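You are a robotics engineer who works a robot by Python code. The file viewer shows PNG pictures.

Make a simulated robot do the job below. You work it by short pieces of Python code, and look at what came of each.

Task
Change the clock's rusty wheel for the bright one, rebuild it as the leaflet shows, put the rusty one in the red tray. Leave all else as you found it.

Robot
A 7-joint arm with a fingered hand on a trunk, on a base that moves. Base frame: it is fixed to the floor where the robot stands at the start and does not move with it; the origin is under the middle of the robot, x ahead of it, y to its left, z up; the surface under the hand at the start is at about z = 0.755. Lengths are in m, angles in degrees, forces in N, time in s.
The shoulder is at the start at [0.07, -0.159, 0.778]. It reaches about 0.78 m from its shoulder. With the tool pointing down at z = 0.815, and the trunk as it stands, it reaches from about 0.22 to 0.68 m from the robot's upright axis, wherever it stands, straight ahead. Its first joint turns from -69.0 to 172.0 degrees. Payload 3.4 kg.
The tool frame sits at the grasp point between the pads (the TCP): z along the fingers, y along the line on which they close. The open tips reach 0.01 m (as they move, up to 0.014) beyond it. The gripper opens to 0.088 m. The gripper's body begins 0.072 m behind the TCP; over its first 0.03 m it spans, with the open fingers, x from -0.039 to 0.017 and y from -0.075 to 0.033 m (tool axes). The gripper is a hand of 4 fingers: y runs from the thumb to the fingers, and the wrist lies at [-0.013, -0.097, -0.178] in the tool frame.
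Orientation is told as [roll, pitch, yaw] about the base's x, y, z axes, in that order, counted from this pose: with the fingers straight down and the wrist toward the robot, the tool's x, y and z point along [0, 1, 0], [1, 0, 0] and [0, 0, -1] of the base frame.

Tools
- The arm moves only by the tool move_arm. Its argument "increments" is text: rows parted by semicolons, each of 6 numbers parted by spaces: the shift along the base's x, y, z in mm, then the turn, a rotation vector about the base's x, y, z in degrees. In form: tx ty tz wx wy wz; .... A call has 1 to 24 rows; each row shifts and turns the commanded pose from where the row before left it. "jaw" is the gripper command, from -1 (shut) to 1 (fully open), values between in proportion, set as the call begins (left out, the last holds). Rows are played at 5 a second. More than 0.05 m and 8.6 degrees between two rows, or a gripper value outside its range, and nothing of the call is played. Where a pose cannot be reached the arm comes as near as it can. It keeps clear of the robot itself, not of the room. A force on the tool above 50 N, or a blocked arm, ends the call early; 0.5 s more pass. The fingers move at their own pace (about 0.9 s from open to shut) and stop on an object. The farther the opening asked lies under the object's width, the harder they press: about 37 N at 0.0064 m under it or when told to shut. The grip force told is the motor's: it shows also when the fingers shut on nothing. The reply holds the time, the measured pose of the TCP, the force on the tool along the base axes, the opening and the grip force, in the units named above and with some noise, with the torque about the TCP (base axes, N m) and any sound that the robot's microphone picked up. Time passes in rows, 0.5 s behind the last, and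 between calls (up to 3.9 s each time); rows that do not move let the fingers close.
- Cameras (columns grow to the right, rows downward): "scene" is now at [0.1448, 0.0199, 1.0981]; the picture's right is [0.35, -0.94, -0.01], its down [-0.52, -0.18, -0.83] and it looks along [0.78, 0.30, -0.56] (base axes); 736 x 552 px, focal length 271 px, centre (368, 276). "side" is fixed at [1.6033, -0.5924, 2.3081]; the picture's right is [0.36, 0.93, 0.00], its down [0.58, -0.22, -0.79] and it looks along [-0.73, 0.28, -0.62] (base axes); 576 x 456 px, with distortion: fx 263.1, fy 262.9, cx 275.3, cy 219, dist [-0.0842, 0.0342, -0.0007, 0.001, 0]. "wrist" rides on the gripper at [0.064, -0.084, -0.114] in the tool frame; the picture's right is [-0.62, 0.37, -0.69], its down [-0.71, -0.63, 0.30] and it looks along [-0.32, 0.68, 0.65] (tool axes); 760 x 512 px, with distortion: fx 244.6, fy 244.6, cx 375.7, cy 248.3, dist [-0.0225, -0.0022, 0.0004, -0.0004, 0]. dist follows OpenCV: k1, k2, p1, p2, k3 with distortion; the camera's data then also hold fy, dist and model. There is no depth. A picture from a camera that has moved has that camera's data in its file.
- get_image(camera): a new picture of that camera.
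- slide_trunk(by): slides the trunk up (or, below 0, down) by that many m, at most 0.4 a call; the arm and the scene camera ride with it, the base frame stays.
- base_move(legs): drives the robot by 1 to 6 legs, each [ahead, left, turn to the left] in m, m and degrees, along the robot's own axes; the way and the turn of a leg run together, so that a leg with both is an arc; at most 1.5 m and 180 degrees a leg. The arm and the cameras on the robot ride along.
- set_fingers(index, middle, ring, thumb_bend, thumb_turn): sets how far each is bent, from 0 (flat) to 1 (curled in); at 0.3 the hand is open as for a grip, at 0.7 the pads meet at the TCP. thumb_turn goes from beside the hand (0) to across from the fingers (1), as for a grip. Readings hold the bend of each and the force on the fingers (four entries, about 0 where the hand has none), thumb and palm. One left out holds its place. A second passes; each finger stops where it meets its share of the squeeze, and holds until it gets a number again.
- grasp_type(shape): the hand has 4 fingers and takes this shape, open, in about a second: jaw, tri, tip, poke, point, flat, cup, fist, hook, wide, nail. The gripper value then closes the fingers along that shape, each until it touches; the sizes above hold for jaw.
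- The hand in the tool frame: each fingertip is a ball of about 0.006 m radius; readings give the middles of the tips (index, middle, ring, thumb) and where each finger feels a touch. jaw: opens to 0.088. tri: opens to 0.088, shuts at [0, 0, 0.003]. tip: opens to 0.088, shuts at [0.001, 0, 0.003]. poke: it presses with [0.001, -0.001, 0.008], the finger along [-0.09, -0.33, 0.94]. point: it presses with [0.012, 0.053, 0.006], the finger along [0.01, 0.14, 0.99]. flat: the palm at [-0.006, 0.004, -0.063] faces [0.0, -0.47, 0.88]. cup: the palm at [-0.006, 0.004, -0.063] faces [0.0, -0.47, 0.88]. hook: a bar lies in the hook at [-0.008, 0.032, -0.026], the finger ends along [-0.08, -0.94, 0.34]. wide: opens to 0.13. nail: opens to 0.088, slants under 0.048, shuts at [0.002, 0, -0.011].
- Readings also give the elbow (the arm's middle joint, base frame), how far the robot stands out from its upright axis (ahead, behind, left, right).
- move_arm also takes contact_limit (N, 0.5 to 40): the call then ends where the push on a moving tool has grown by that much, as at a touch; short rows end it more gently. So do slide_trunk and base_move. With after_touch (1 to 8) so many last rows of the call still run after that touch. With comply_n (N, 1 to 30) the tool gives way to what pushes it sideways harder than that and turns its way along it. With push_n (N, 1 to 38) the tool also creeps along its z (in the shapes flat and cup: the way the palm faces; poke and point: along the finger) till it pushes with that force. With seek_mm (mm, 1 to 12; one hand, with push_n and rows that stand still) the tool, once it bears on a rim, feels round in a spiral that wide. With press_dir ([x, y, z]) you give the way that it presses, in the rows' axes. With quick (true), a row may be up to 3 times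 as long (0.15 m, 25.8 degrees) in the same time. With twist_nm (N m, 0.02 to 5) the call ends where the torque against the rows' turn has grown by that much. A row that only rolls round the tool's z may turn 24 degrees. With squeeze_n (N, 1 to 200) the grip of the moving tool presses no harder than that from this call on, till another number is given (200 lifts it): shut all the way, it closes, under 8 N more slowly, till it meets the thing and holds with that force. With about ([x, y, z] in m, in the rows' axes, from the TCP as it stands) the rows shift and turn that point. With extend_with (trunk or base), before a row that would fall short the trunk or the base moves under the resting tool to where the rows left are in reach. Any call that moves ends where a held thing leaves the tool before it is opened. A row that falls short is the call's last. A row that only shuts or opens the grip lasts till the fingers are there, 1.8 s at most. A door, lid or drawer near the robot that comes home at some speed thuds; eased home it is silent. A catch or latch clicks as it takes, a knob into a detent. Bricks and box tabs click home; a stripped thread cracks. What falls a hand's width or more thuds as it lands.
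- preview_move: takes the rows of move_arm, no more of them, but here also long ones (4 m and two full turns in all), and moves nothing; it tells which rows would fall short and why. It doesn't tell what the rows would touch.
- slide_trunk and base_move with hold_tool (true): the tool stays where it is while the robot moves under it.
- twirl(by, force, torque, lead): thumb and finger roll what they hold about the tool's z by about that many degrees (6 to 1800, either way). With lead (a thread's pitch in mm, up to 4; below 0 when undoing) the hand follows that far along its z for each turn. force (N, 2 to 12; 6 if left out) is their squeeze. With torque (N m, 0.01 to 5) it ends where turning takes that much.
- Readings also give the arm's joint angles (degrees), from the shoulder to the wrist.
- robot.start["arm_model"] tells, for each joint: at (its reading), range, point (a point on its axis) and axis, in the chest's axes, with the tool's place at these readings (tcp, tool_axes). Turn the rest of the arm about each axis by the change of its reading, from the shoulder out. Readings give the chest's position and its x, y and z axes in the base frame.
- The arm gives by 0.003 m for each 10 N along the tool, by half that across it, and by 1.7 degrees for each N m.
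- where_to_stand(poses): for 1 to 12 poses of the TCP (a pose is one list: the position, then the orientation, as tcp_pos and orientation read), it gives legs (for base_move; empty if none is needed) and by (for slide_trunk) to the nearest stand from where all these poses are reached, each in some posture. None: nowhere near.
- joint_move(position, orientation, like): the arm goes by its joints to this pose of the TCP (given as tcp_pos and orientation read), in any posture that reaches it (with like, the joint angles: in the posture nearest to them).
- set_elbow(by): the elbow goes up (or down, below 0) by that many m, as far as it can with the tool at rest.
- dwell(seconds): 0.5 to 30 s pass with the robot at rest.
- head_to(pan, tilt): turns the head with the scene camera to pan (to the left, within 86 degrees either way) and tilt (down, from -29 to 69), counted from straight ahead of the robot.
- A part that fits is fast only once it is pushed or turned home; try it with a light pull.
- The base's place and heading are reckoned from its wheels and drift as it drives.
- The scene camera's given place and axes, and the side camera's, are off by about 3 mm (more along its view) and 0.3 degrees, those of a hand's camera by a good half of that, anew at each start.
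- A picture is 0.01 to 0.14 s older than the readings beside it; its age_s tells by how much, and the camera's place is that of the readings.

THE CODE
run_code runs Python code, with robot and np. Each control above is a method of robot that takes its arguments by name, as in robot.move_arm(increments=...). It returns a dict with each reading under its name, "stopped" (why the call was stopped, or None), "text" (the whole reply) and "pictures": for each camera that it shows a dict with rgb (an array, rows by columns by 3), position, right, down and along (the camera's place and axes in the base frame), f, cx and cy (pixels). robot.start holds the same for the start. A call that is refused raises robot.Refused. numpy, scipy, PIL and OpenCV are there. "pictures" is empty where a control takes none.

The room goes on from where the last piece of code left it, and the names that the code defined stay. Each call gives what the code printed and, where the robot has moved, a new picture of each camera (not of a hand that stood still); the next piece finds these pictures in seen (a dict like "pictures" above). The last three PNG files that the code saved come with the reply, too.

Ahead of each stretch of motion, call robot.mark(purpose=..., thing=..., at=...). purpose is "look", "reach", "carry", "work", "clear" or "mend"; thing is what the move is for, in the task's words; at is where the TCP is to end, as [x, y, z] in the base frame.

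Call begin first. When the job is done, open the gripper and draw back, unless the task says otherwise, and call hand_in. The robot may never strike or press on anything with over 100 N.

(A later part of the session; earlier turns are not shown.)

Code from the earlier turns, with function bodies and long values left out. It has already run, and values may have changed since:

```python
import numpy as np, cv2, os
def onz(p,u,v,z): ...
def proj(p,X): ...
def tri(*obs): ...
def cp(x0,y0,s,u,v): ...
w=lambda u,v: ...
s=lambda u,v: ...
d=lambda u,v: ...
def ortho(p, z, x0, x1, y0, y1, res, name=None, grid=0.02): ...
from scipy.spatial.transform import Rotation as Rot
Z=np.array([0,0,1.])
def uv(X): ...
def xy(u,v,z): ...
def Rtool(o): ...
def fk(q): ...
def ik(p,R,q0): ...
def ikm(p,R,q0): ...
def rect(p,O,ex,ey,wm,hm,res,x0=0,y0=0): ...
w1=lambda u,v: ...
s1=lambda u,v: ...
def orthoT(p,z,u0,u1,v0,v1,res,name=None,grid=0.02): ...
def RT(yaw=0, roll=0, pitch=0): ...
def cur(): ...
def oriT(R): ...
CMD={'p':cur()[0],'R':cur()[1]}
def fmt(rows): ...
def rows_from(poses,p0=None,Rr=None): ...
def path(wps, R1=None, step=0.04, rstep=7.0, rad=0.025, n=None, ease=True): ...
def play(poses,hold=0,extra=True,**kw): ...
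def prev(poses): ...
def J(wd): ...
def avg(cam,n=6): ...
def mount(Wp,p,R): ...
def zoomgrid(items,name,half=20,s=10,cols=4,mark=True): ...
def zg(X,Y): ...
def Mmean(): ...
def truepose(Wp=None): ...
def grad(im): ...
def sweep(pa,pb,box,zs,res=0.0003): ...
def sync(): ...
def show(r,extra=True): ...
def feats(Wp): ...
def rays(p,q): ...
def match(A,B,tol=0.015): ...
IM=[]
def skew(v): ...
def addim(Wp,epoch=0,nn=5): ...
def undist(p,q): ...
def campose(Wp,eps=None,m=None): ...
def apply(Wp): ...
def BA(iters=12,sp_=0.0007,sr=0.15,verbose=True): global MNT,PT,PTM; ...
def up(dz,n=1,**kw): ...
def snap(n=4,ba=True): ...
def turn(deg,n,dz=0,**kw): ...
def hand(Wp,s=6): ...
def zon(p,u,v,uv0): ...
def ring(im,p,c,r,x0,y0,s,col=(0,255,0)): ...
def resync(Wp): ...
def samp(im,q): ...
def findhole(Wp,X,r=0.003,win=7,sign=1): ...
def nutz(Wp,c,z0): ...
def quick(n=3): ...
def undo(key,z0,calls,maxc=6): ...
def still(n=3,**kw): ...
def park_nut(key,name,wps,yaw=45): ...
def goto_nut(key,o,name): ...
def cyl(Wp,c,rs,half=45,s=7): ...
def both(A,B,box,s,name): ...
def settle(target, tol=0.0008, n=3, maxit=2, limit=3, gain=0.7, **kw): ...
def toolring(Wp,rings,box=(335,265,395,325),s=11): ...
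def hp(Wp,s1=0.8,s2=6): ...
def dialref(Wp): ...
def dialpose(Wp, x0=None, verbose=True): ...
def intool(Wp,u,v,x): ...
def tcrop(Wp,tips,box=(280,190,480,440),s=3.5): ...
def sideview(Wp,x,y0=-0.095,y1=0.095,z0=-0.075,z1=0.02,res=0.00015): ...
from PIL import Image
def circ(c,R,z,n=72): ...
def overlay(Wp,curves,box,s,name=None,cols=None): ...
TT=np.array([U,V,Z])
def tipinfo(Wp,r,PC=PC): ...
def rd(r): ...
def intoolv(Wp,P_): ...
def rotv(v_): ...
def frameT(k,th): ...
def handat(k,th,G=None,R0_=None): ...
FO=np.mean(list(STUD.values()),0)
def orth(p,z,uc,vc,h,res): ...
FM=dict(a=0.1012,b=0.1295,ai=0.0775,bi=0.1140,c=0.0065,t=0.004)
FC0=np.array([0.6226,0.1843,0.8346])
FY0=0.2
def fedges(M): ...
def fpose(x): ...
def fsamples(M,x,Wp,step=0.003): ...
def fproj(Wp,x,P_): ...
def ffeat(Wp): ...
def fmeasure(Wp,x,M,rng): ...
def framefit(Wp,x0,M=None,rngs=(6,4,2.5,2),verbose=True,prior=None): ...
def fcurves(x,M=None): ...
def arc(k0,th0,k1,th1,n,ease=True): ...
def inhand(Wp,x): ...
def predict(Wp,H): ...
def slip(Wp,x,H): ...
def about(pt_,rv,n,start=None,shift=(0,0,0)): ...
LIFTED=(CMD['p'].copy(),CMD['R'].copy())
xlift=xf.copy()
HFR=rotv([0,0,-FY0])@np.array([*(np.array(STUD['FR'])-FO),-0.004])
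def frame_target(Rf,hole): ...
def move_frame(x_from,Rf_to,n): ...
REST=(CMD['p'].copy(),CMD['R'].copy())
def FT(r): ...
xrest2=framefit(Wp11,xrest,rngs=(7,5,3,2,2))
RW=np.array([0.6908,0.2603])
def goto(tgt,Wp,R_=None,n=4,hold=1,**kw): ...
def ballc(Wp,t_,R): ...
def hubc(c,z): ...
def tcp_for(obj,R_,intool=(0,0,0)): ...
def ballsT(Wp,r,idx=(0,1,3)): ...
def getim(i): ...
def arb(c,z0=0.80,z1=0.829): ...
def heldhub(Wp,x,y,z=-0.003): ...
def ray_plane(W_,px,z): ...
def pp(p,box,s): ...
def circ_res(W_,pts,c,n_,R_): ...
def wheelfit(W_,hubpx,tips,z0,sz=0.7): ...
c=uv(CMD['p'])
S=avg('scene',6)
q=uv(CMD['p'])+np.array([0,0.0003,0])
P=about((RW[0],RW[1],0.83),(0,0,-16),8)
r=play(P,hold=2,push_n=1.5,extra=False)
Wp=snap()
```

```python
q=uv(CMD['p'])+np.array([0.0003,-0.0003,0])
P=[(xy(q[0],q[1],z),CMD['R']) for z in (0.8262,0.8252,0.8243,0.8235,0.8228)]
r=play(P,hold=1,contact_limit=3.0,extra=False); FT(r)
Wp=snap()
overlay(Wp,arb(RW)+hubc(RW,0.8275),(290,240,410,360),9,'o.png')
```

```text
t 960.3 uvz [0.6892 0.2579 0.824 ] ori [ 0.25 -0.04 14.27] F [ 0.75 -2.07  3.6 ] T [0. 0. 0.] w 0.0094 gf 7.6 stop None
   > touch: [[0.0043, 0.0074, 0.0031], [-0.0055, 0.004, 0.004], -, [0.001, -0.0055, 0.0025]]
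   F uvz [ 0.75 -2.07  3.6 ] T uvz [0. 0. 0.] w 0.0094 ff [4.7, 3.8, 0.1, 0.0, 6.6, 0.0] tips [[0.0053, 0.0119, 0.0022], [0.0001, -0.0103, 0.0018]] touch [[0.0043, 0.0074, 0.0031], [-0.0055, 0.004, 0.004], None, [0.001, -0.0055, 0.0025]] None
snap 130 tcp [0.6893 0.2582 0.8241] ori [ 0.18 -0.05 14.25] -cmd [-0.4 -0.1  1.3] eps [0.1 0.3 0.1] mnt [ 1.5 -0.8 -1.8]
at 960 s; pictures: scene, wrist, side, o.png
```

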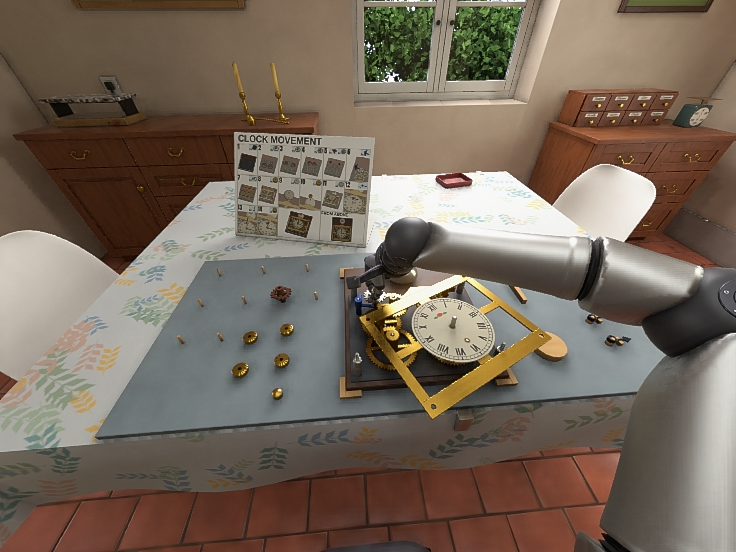

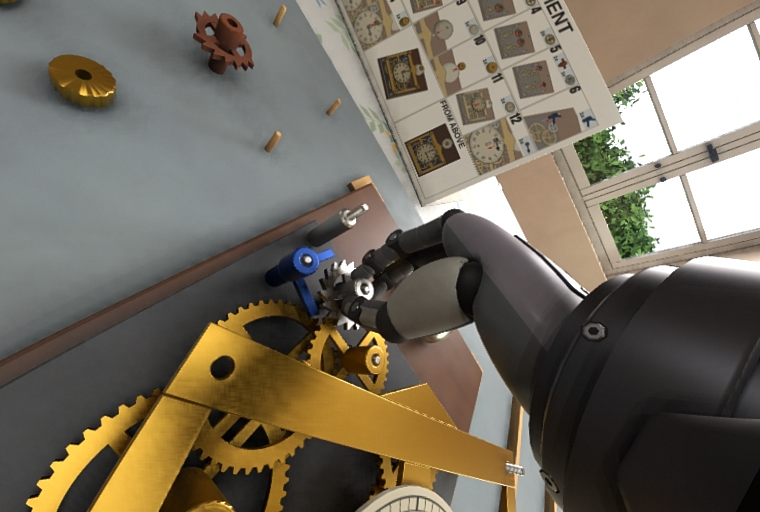

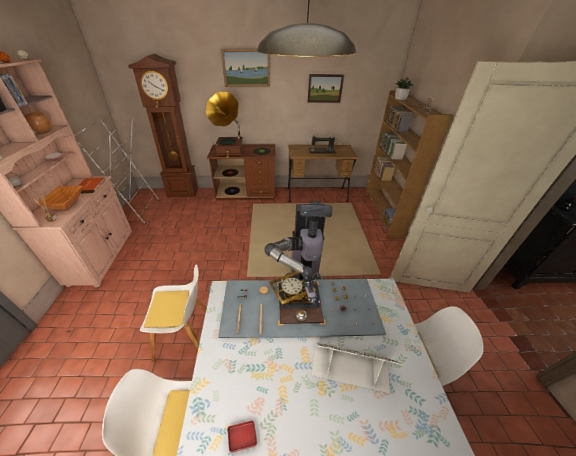

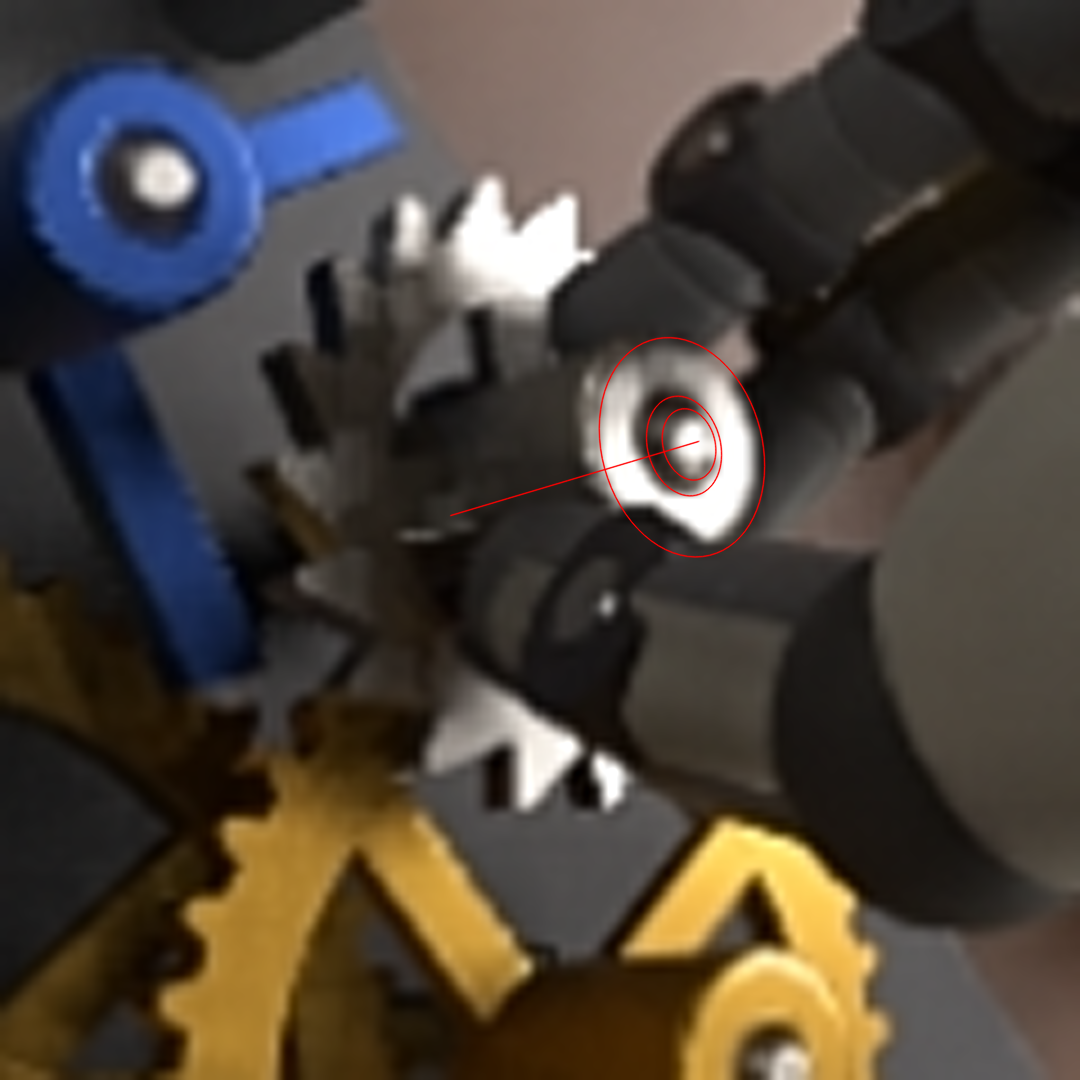

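```python
c=uv(CMD['p'])
robot.mark(purpose='clear',thing='bright wheel',at=xy(c[0]-0.02,c[1],0.885).tolist())
r=play([(xy(c[0],c[1],c[2]+0.001),CMD['R'])]*2,jaw=J(0.028),extra=False); FT(r)
r=play(path([(c[0],c[1],0.865),(c[0]-0.03,c[1]-0.005,0.89)],rad=0.015,n=6),hold=1,extra=False)
Wp=snap()
overlay(Wp,arb(RW)+hubc(RW,0.8275),(260,200,400,340),8,'o.png')
xf=framefit(Wp,xrest2)
overlay(Wp,fcurves(xf),(0,0,760,512),2,'o2.png')
```

```text
t 961.3 uvz [0.6888 0.2583 0.8242] ori [ 0.24  0.05 14.28] F [-0.21 -0.29 -0.1 ] T [0.019 0.007 0.03 ] w 0.026 gf 0.0 stop None
   F uvz [-0.21 -0.29 -0.1 ] T uvz [0.019 0.007 0.03 ] w 0.026 ff [0.0, 0.0, 0.1, 0.0, 0.0, 0.0] tips [[0.0061, 0.0182, 0.0028], [0.0001, -0.0189, 0.0024]] touch None None
t 963.0 uvz [0.6608 0.2526 0.8912] ori [ 0.15 -0.06 14.22] F [ 0.1  -0.28 -0.4 ] T [-0.009 -0.035 -0.01 ] w 0.03 gf 0.0 stop None
snap 131 tcp [0.659  0.2529 0.8901] ori [ 0.17 -0.01 14.25] -cmd [-0.6 -0.4  0.1] eps [-1.9  0.2 -1. ] mnt [ 1.5 -0.8 -1.8]
frame mm [-44.18 -49.45  -1.34] rot [ 0.09 -0.2  25.45] n 167 / 202 holes {'FL': [-103.8, -22.7, -0.9], 'NL': [-86.4, -99.6, -1.6], 'NR': [15.0, -76.2, -1.7], 'FR': [-2.6, 0.8, -1.1]}
at 963 s; pictures: scene, wrist, side, o.png, o2.png
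```

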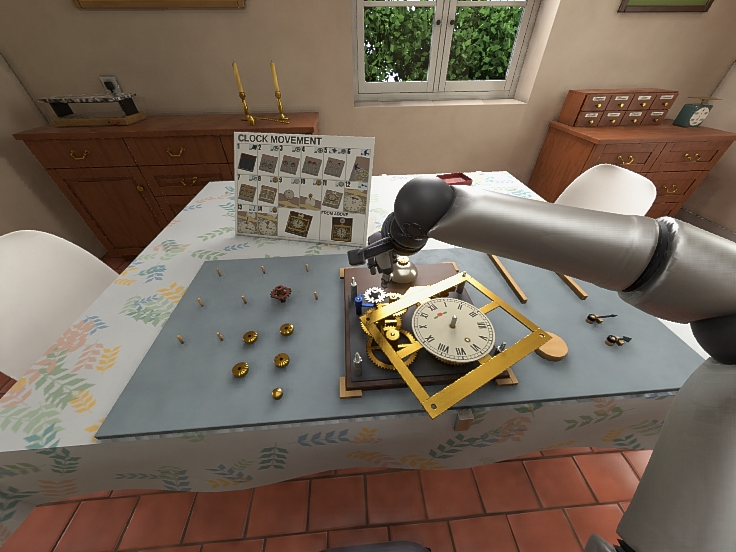

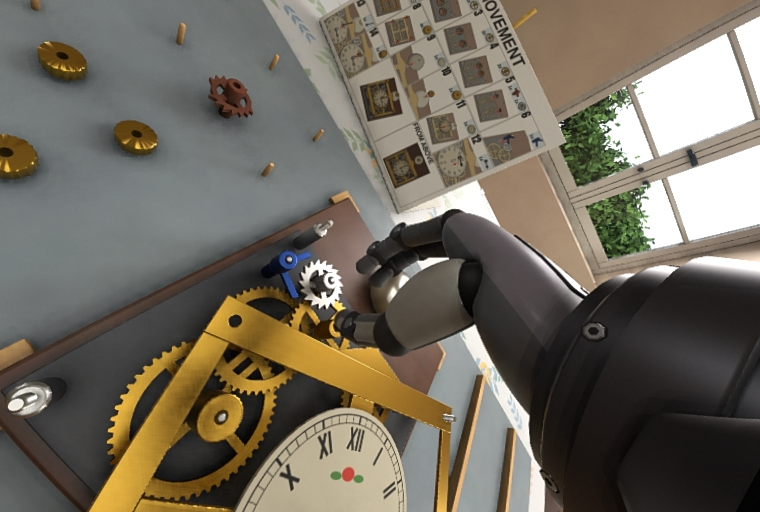

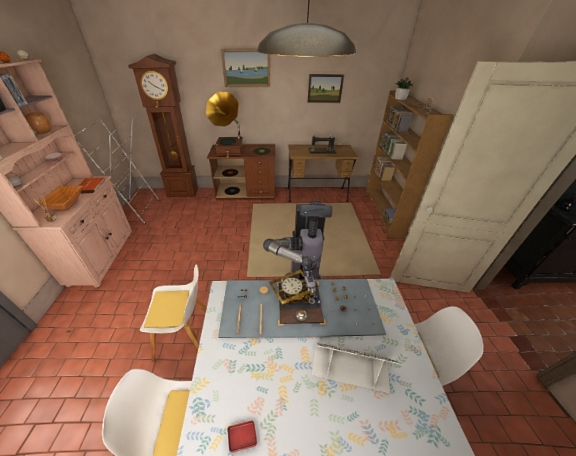

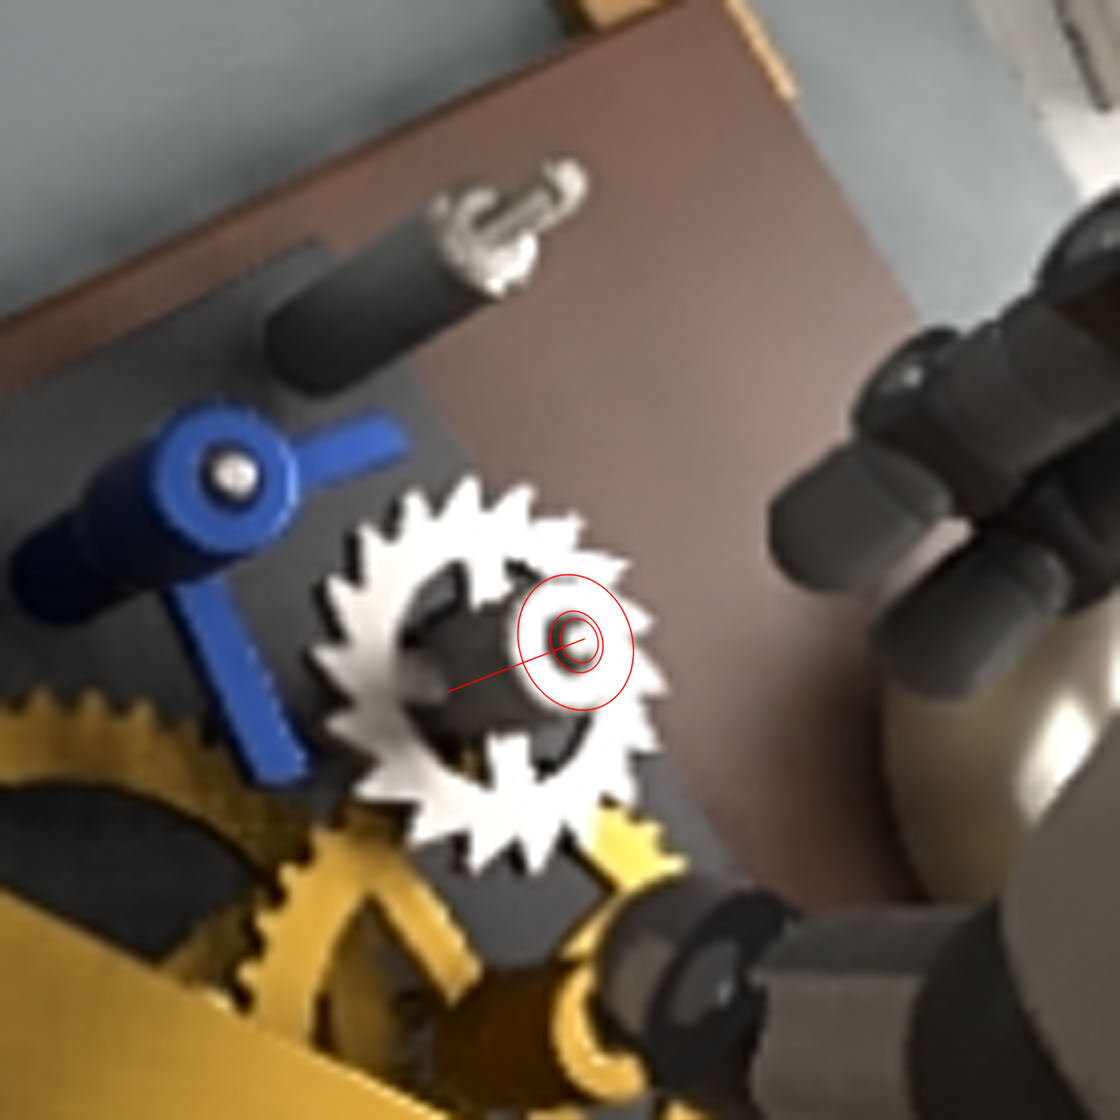

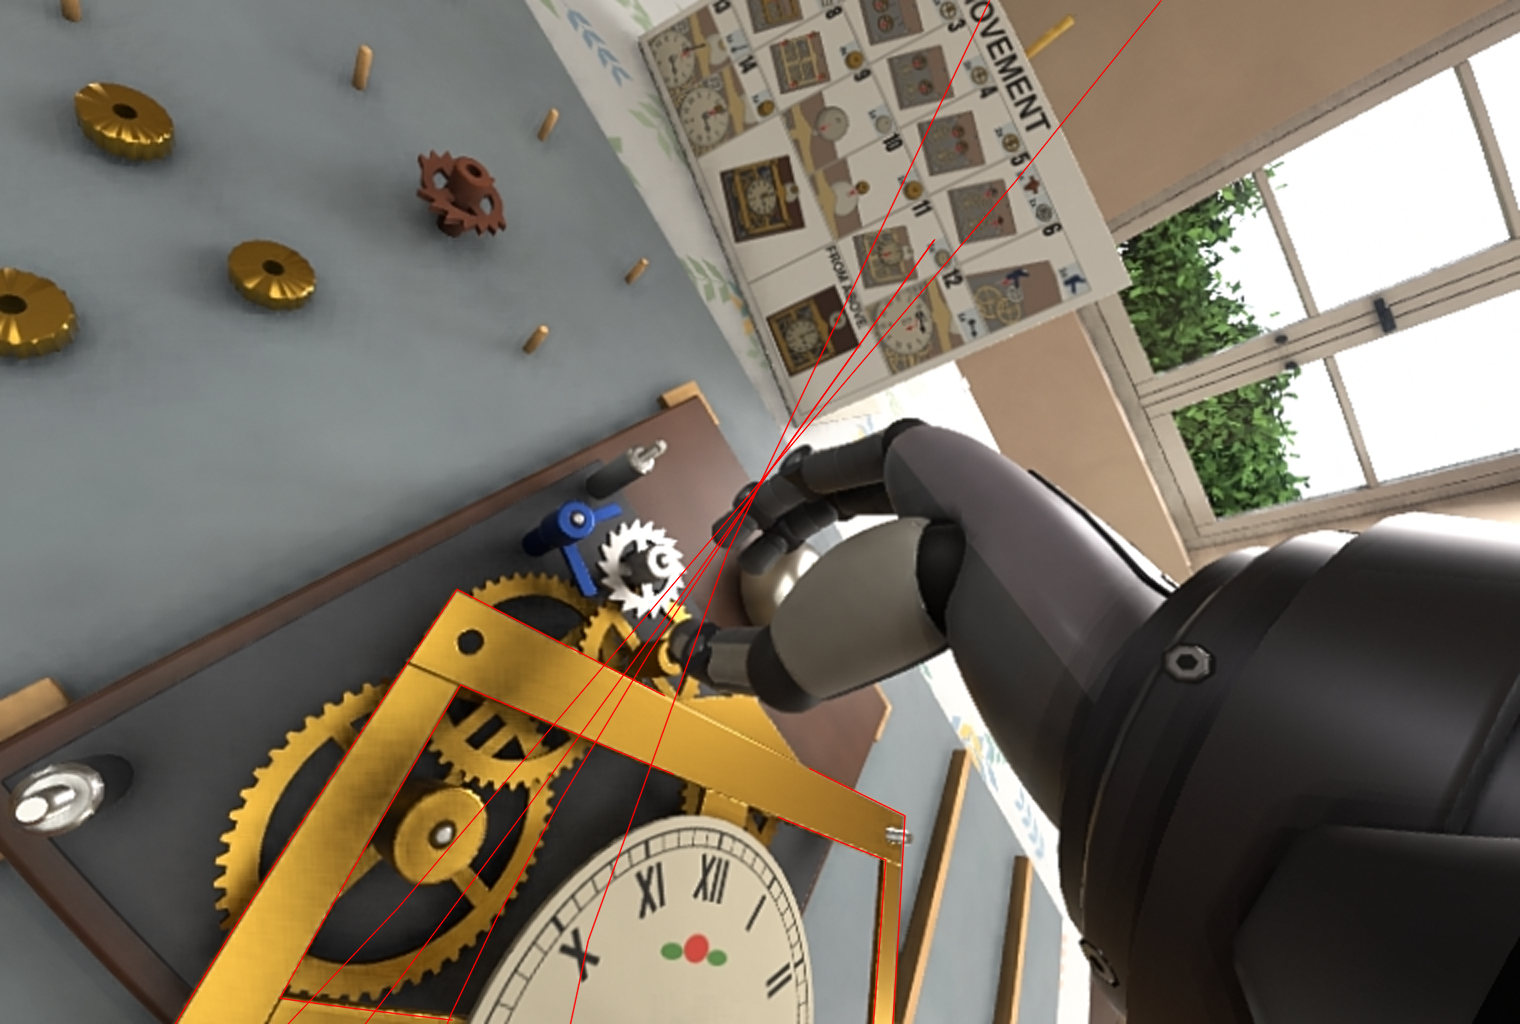

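```python
SN={'FL':(0.7111,0.3043),'NL':(0.531,0.304),'NR':(0.5325,0.0675),'FR':(0.7118,0.0680)}
def studc(c): return [circ(c,0.003,0.8455),circ(c,0.003,0.8306),circ(c,0.0075,0.8306),np.array([xy(c[0],c[1],z) for z in (0.79,0.8455)])]
def around(W_,P_,h): 
    q=np.array(proj(W_,xy(*P_))).ravel(); x0=int(np.clip(q[0]-h,0,760-2*h));y0=int(np.clip(q[1]-h,0,512-2*h)); return (x0,y0,x0+2*h,y0+2*h)
a=[overlay(Wp,studc(SN[k]),around(Wp,(*SN[k],0.83),30),12) for k in ('FL','NL','FR')]
W130=getim(130);W128=getim(128)
b=[overlay(W_,studc(SN[k]),around(W_,(*SN[k],0.83),30),12) for W_,k in ((W130,'FL'),(W128,'FL'),(W130,'FR'))]
Image.fromarray(np.vstack([np.hstack(a),np.hstack(b)])).save('o.png')
pre=(REST[0]-REST[1][:,2]*0.04,REST[1])
print(uv(pre[0]),uv(REST[0]),oriT(REST[1]),uv(LIFTED[0]),oriT(LIFTED[1]))
prev([pre,REST,(REST[0]+Z*0.04,REST[1]),LIFTED,(LIFTED[0]-Z*0.04,LIFTED[1])])
W111=getim(111)
Image.fromarray(W111['rgb'].astype(np.uint8)).resize((1520,1024),Image.BICUBIC).save('o2.png')
for W_ in IM[-32:-19]: print(W_['id'],uv(W_['tcp']),np.round(oriT(W_['Rt']),2))
```

```text
[0.4722 0.1842 0.8596] [0.4543 0.1853 0.8239] [15.2019 22.0845 32.5042] [0.5304 0.2813 0.8704] [21.6563 30.6655 10.6803]
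every row is in reach
fingertips at the last pose, as now bent (base frame): [[0.611, 0.09, 0.821], [0.607, 0.076, 0.816], [0.601, 0.047, 0.865], [0.576, 0.089, 0.84]]
100 [0.5327 0.2838 0.83  ] [-0.02 -0.24  0.07]
101 [0.5323 0.283  0.8254] [-0.16 23.56 -0.04]
102 [0.5327 0.2833 0.8248] [-0.16 24.04 -0.07]
103 [0.5323 0.2825 0.8328] [ 0.66 25.32  0.2 ]
104 [0.5331 0.2829 0.8468] [ 2.51 27.24  1.19]
105 [0.5318 0.2833 0.847 ] [14.67 31.48  7.01]
106 [0.5306 0.2822 0.856 ] [17.27 31.46  8.34]
107 [0.5301 0.2805 0.8694] [21.71 30.47 10.57]
108 [0.4587 0.1866 0.8685] [21.59 30.57 35.01]
109 [0.4548 0.1852 0.8319] [16.43 24.21 33.  ]
110 [0.4554 0.1853 0.8242] [15.12 22.05 32.44]
111 [0.4556 0.1855 0.8242] [15.05 21.86 32.51]
112 [0.6924 0.2592 0.8467] [ 0.05  0.02 29.88]
at 963 s; pictures: scene, wrist, side, o2.png
```

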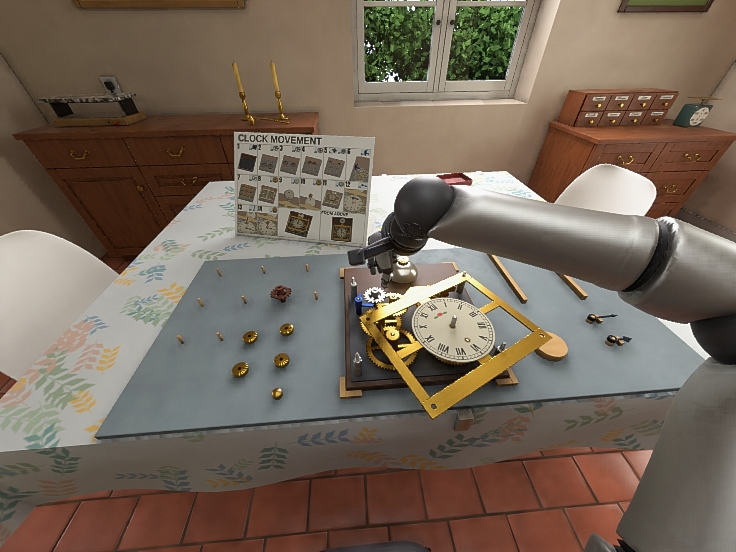

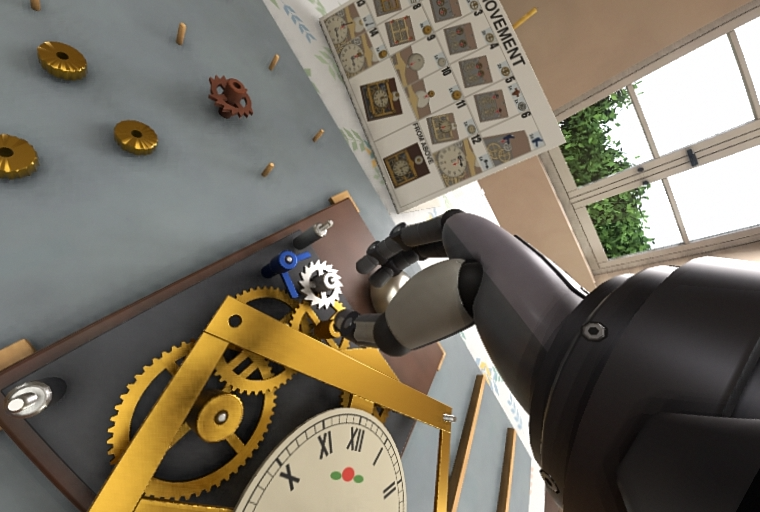

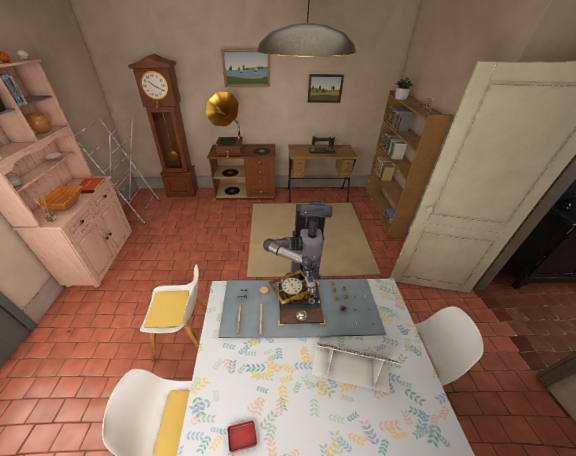

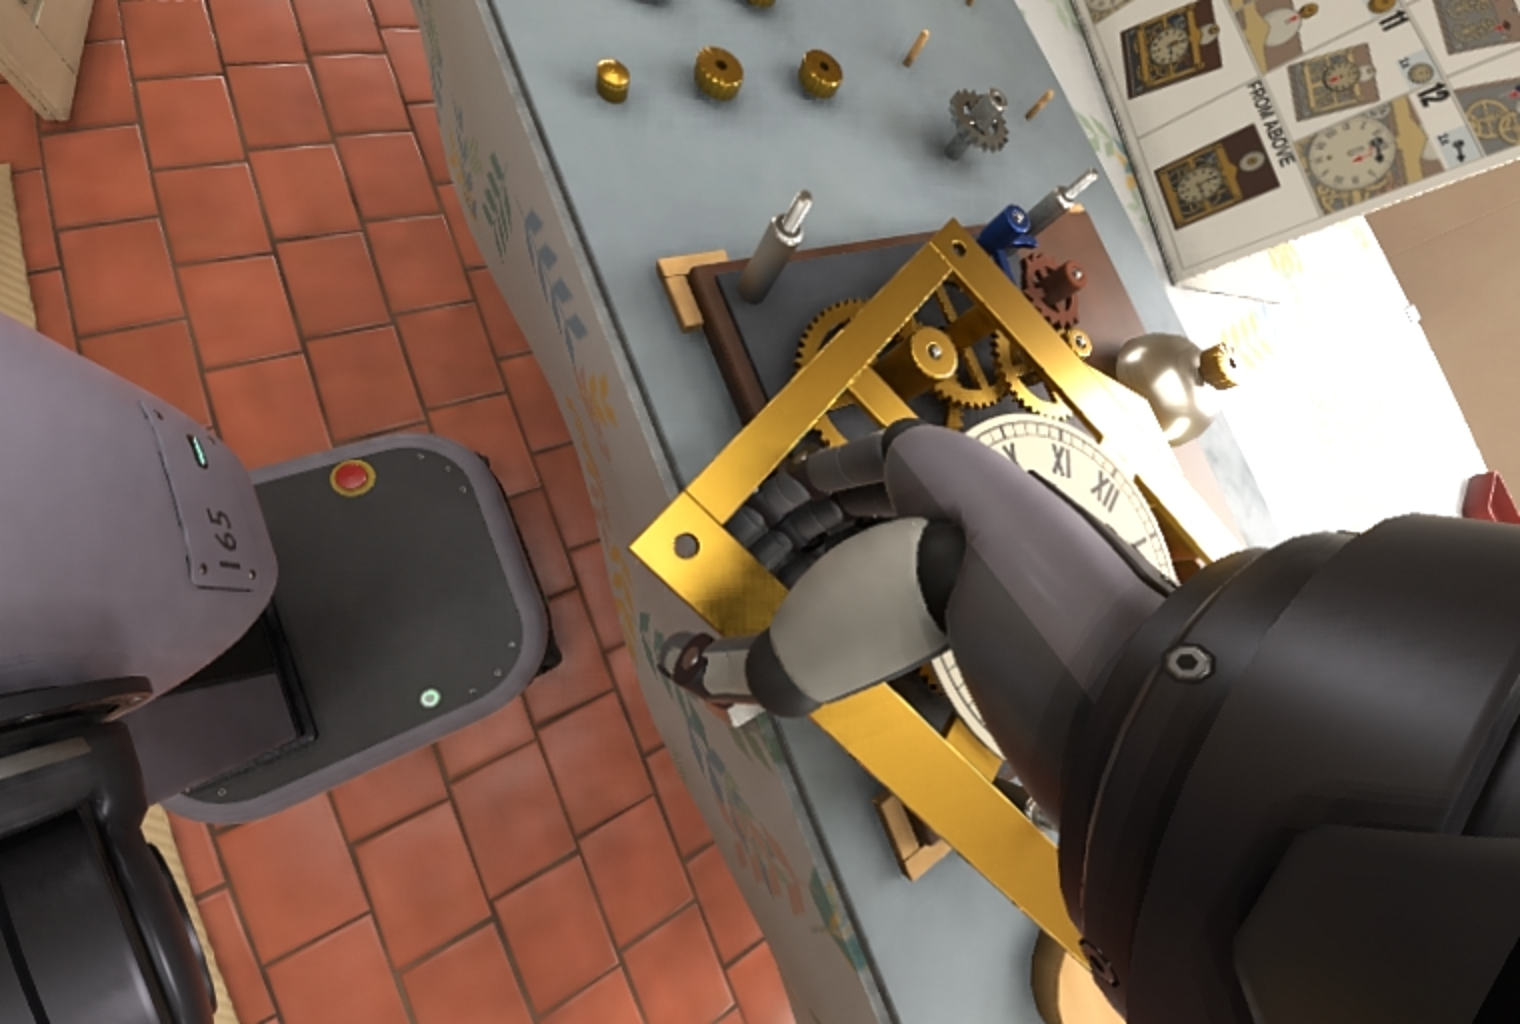

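```python
Image.fromarray(np.vstack([np.hstack(a),np.hstack(b)])).resize((1620,1080)).save('studs.png')
x_=np.zeros(6); x_[:2]=(-0.0015,0.0014)
print('FM',FM,'FO',FO,'FC0',FC0,'FY0',FY0,'HFR',HFR)
XS={}
seq={102:np.array([-0.0015,0.0014,0,0,0,0]),107:xlift,111:xrest2}
for i,x0 in seq.items():
    print(i); XS[i]=framefit(getim(i),x0)
    Hh=inhand(getim(i),XS[i]); print('   in-hand',np.round(Hh[1]*1000,1),np.round(Rot.from_matrix(Hh[0]).as_euler('xyz',degrees=True),2))
for i in (108,109,110):
    W_=getim(i); Hh=inhand(getim(107),XS[107]) if i==108 else Hh
    print(i); XS[i]=framefit(W_,predict(W_,Hh)); Hh=inhand(W_,XS[i]); print('   in-hand',np.round(Hh[1]*1000,1),np.round(Rot.from_matrix(Hh[0]).as_euler('xyz',degrees=True),2))
aa=[cv2.resize(getim(i)['rgb'][200:380,290:470].astype(np.uint8),None,fx=4,fy=4,interpolation=cv2.INTER_CUBIC) for i in (107,108,110,111)]
Image.fromarray(np.vstack([np.hstack(aa[:2]),np.hstack(aa[2:])])).save('g.png')
```

```text
FM {'a': np.float64(0.10248800836834818), 'b': np.float64(0.13046122567026533), 'ai': np.float64(0.07856381420222718), 'bi': np.float64(0.1145101633311935), 'c': np.float64(0.006918164582001721), 't': np.float64(0.0008634210273728487)} FO [0.6229 0.1843] FC0 [0.6226 0.1843 0.8346] FY0 0.2 HFR [ 0.0899 -0.1181 -0.004 ]
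102
frame mm [-0.99  1.64 -0.68] rot [-0.    0.12  0.06] n 170 / 190 holes {'FL': [-1.4, 1.8, -0.9], 'NL': [-1.4, 1.6, -0.5], 'NR': [-1.2, 1.6, -0.5], 'FR': [-1.2, 1.8, -0.9]}
   in-hand [-97.3  77.6 -44.3] [-179.97   23.92   89.72]
107
frame mm [-0.68 -1.34 22.75] rot [4.64 8.3  0.78] n 208 / 221 holes {'FL': [-3.4, 0.4, 19.7], 'NL': [-1.5, -3.1, 45.4], 'NR': [0.3, -2.3, 25.9], 'FR': [-1.6, 1.2, 0.2]}
   in-hand [-95.   68.5 -66.1] [166.32  23.84  90.64]
111
frame mm [-43.08 -49.37  -0.82] rot [-0.33  0.32 25.47] n 179 / 233 holes {'FL': [-102.8, -22.6, -1.9], 'NL': [-85.3, -99.6, -0.7], 'NR': [16.1, -76.1, 0.3], 'FR': [-1.5, 0.9, -0.9]}
   in-hand [-95.7  68.2 -64.7] [166.3   22.46  91.28]
108
frame mm [-39.61 -48.87  21.77] rot [ 2.32  9.31 25.24] n 180 / 211 holes {'FL': [-99.9, -22.2, 17.4], 'NL': [-80.5, -98.7, 43.9], 'NR': [18.9, -75.5, 26.2], 'FR': [-0.7, 1.1, -0.3]}
   in-hand [-95.5  68.5 -66.2] [166.02  23.69  90.68]
109
frame mm [-42.98 -49.4    2.74] rot [-0.12  1.83 25.66] n 187 / 230 holes {'FL': [-103.3, -22.6, 0.6], 'NL': [-85.5, -100.1, 6.2], 'NR': [16.6, -76.2, 4.9], 'FR': [-1.3, 1.3, -0.7]}
   in-hand [-95.3  68.3 -66.3] [165.66  23.45  90.76]
110
frame mm [-43.22 -49.29  -0.56] rot [-0.24  0.55 25.57] n 188 / 235 holes {'FL': [-103.2, -22.5, -1.7], 'NL': [-85.6, -99.7, 0.1], 'NR': [16.2, -76.1, 0.6], 'FR': [-1.5, 1.3, -1.2]}
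   in-hand [-95.2  68.3 -65.4] [166.31  22.4   91.07]
at 963 s; pictures: studs.png, g.png
```

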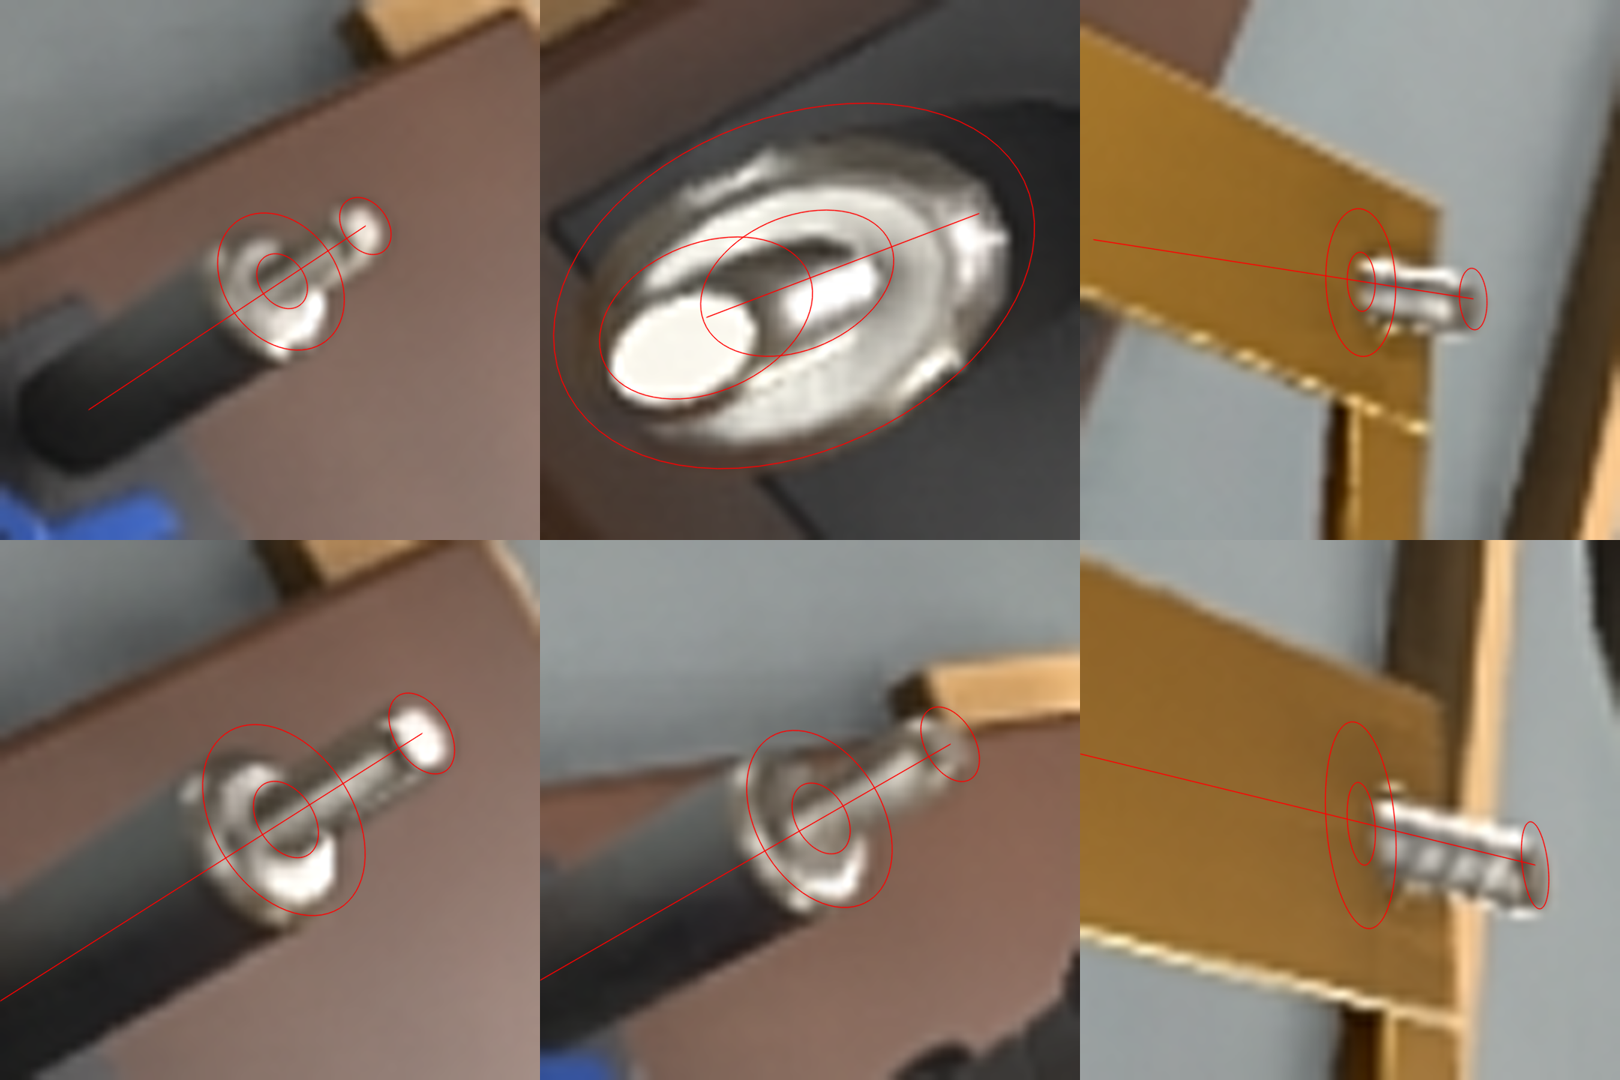

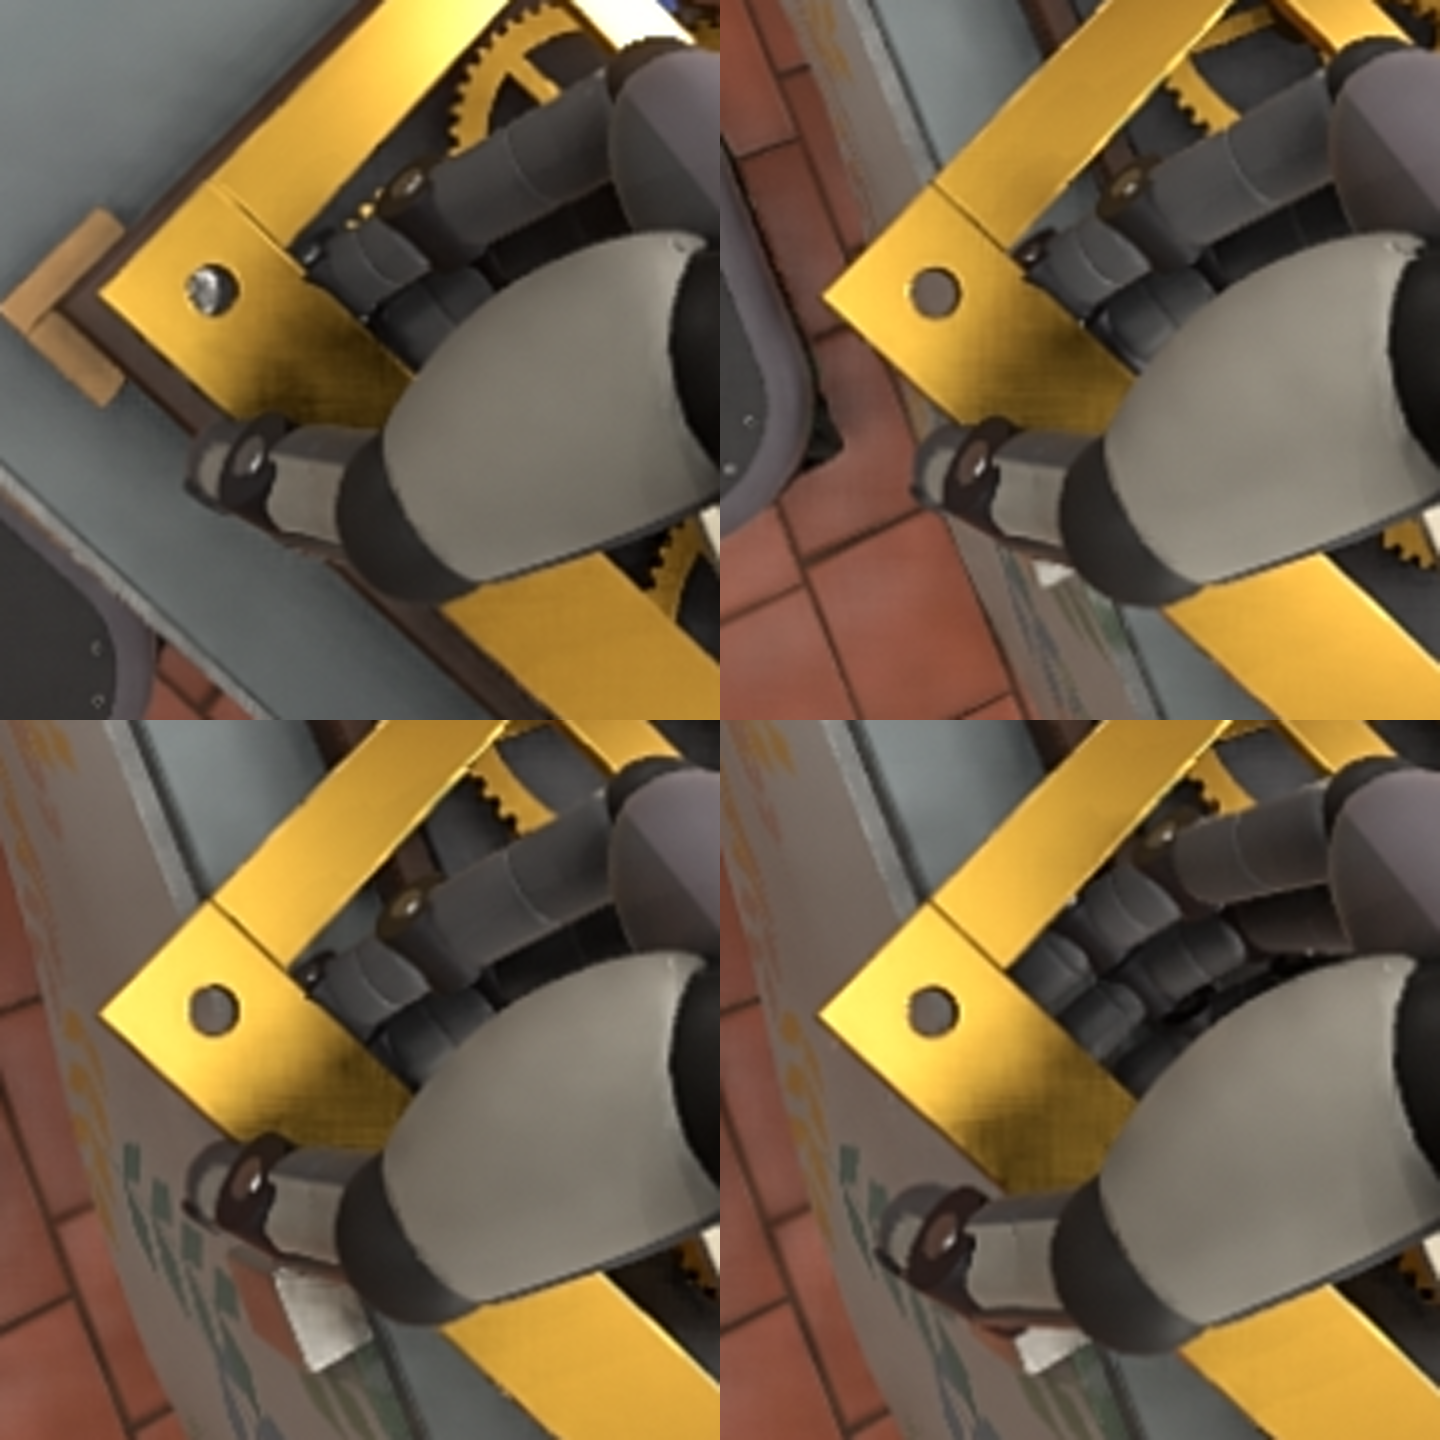

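```python
robot.mark(purpose='reach',thing='clock frame',at=REST[0].tolist())
r=robot.grasp_type(shape='jaw')
pu=uv(pre[0])
P=path([(0.495,0.186,0.897),tuple(pu)],REST[1],rad=0.03,n=11)
r=play(P,hold=1,jaw=J(0.036))
Wp=snap()
xf=framefit(Wp,XS[111])
H111=inhand(getim(111),XS[111]); H110=inhand(getim(110),XS[110]); H108=inhand(getim(108),XS[108])
def hand_for(x,H):
    R_,t_=fpose(x); Rh=R_@H[0].T; return t_-Rh@H[1],TT.T@Rh
for H_ in (H111,H110,H108):
    t_,R_=hand_for(xf,H_); print(np.round(t_,4),np.round(oriT(R_),2))
print('along z from here',uv(Wp['tcp']+Wp['Rt'][:,2]*0.04))
overlay(Wp,fcurves(xf),(180,80,660,460),3,'o.png')
```

```text
t 967.5 uvz [0.4732 0.1834 0.8596] ori [14.56 21.87 32.04] F [ 0.64 -0.3  -0.4 ] T [0.009 0.003 0.   ] w 0.0359 gf 0.0 stop None
   cmd [0.4722 0.1842 0.8596] tips [[0.0051, 0.024, 0.0034], [-0.009, 0.0239, 0.0027], [-0.0235, 0.0234, 0.0003], [0.0004, -0.0243, 0.0036]] ff [0.0, 0.0, 0.0, 0.0, 0.0, 0.0] q [140.0, 70.7, 69.5, 128.4, -57.2, -82.1, 33.6]
snap 132 tcp [0.4731 0.1841 0.8595] ori [14.58 21.96 32.17] -cmd [ 0.9 -0.1 -0.1] eps [-0.   0.7 -0. ] mnt [ 1.5 -0.8 -1.8]
frame mm [-42.63 -49.25  -1.62] rot [-0.09  0.16 25.48] n 213 / 266 holes {'FL': [-102.3, -22.5, -2.0], 'NL': [-84.9, -99.5, -1.4], 'NR': [16.6, -76.0, -1.2], 'FR': [-1.0, 1.1, -1.8]}
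[0.4561 0.1857 0.8235] [15.22 21.65 32.58]
[0.4561 0.1856 0.8226] [15.13 21.66 32.34]
[0.4553 0.1858 0.8243] [15.44 22.95 32.42]
along z from here [0.4555 0.1849 0.8236]
at 968 s; pictures: scene, wrist, side, o.png
```

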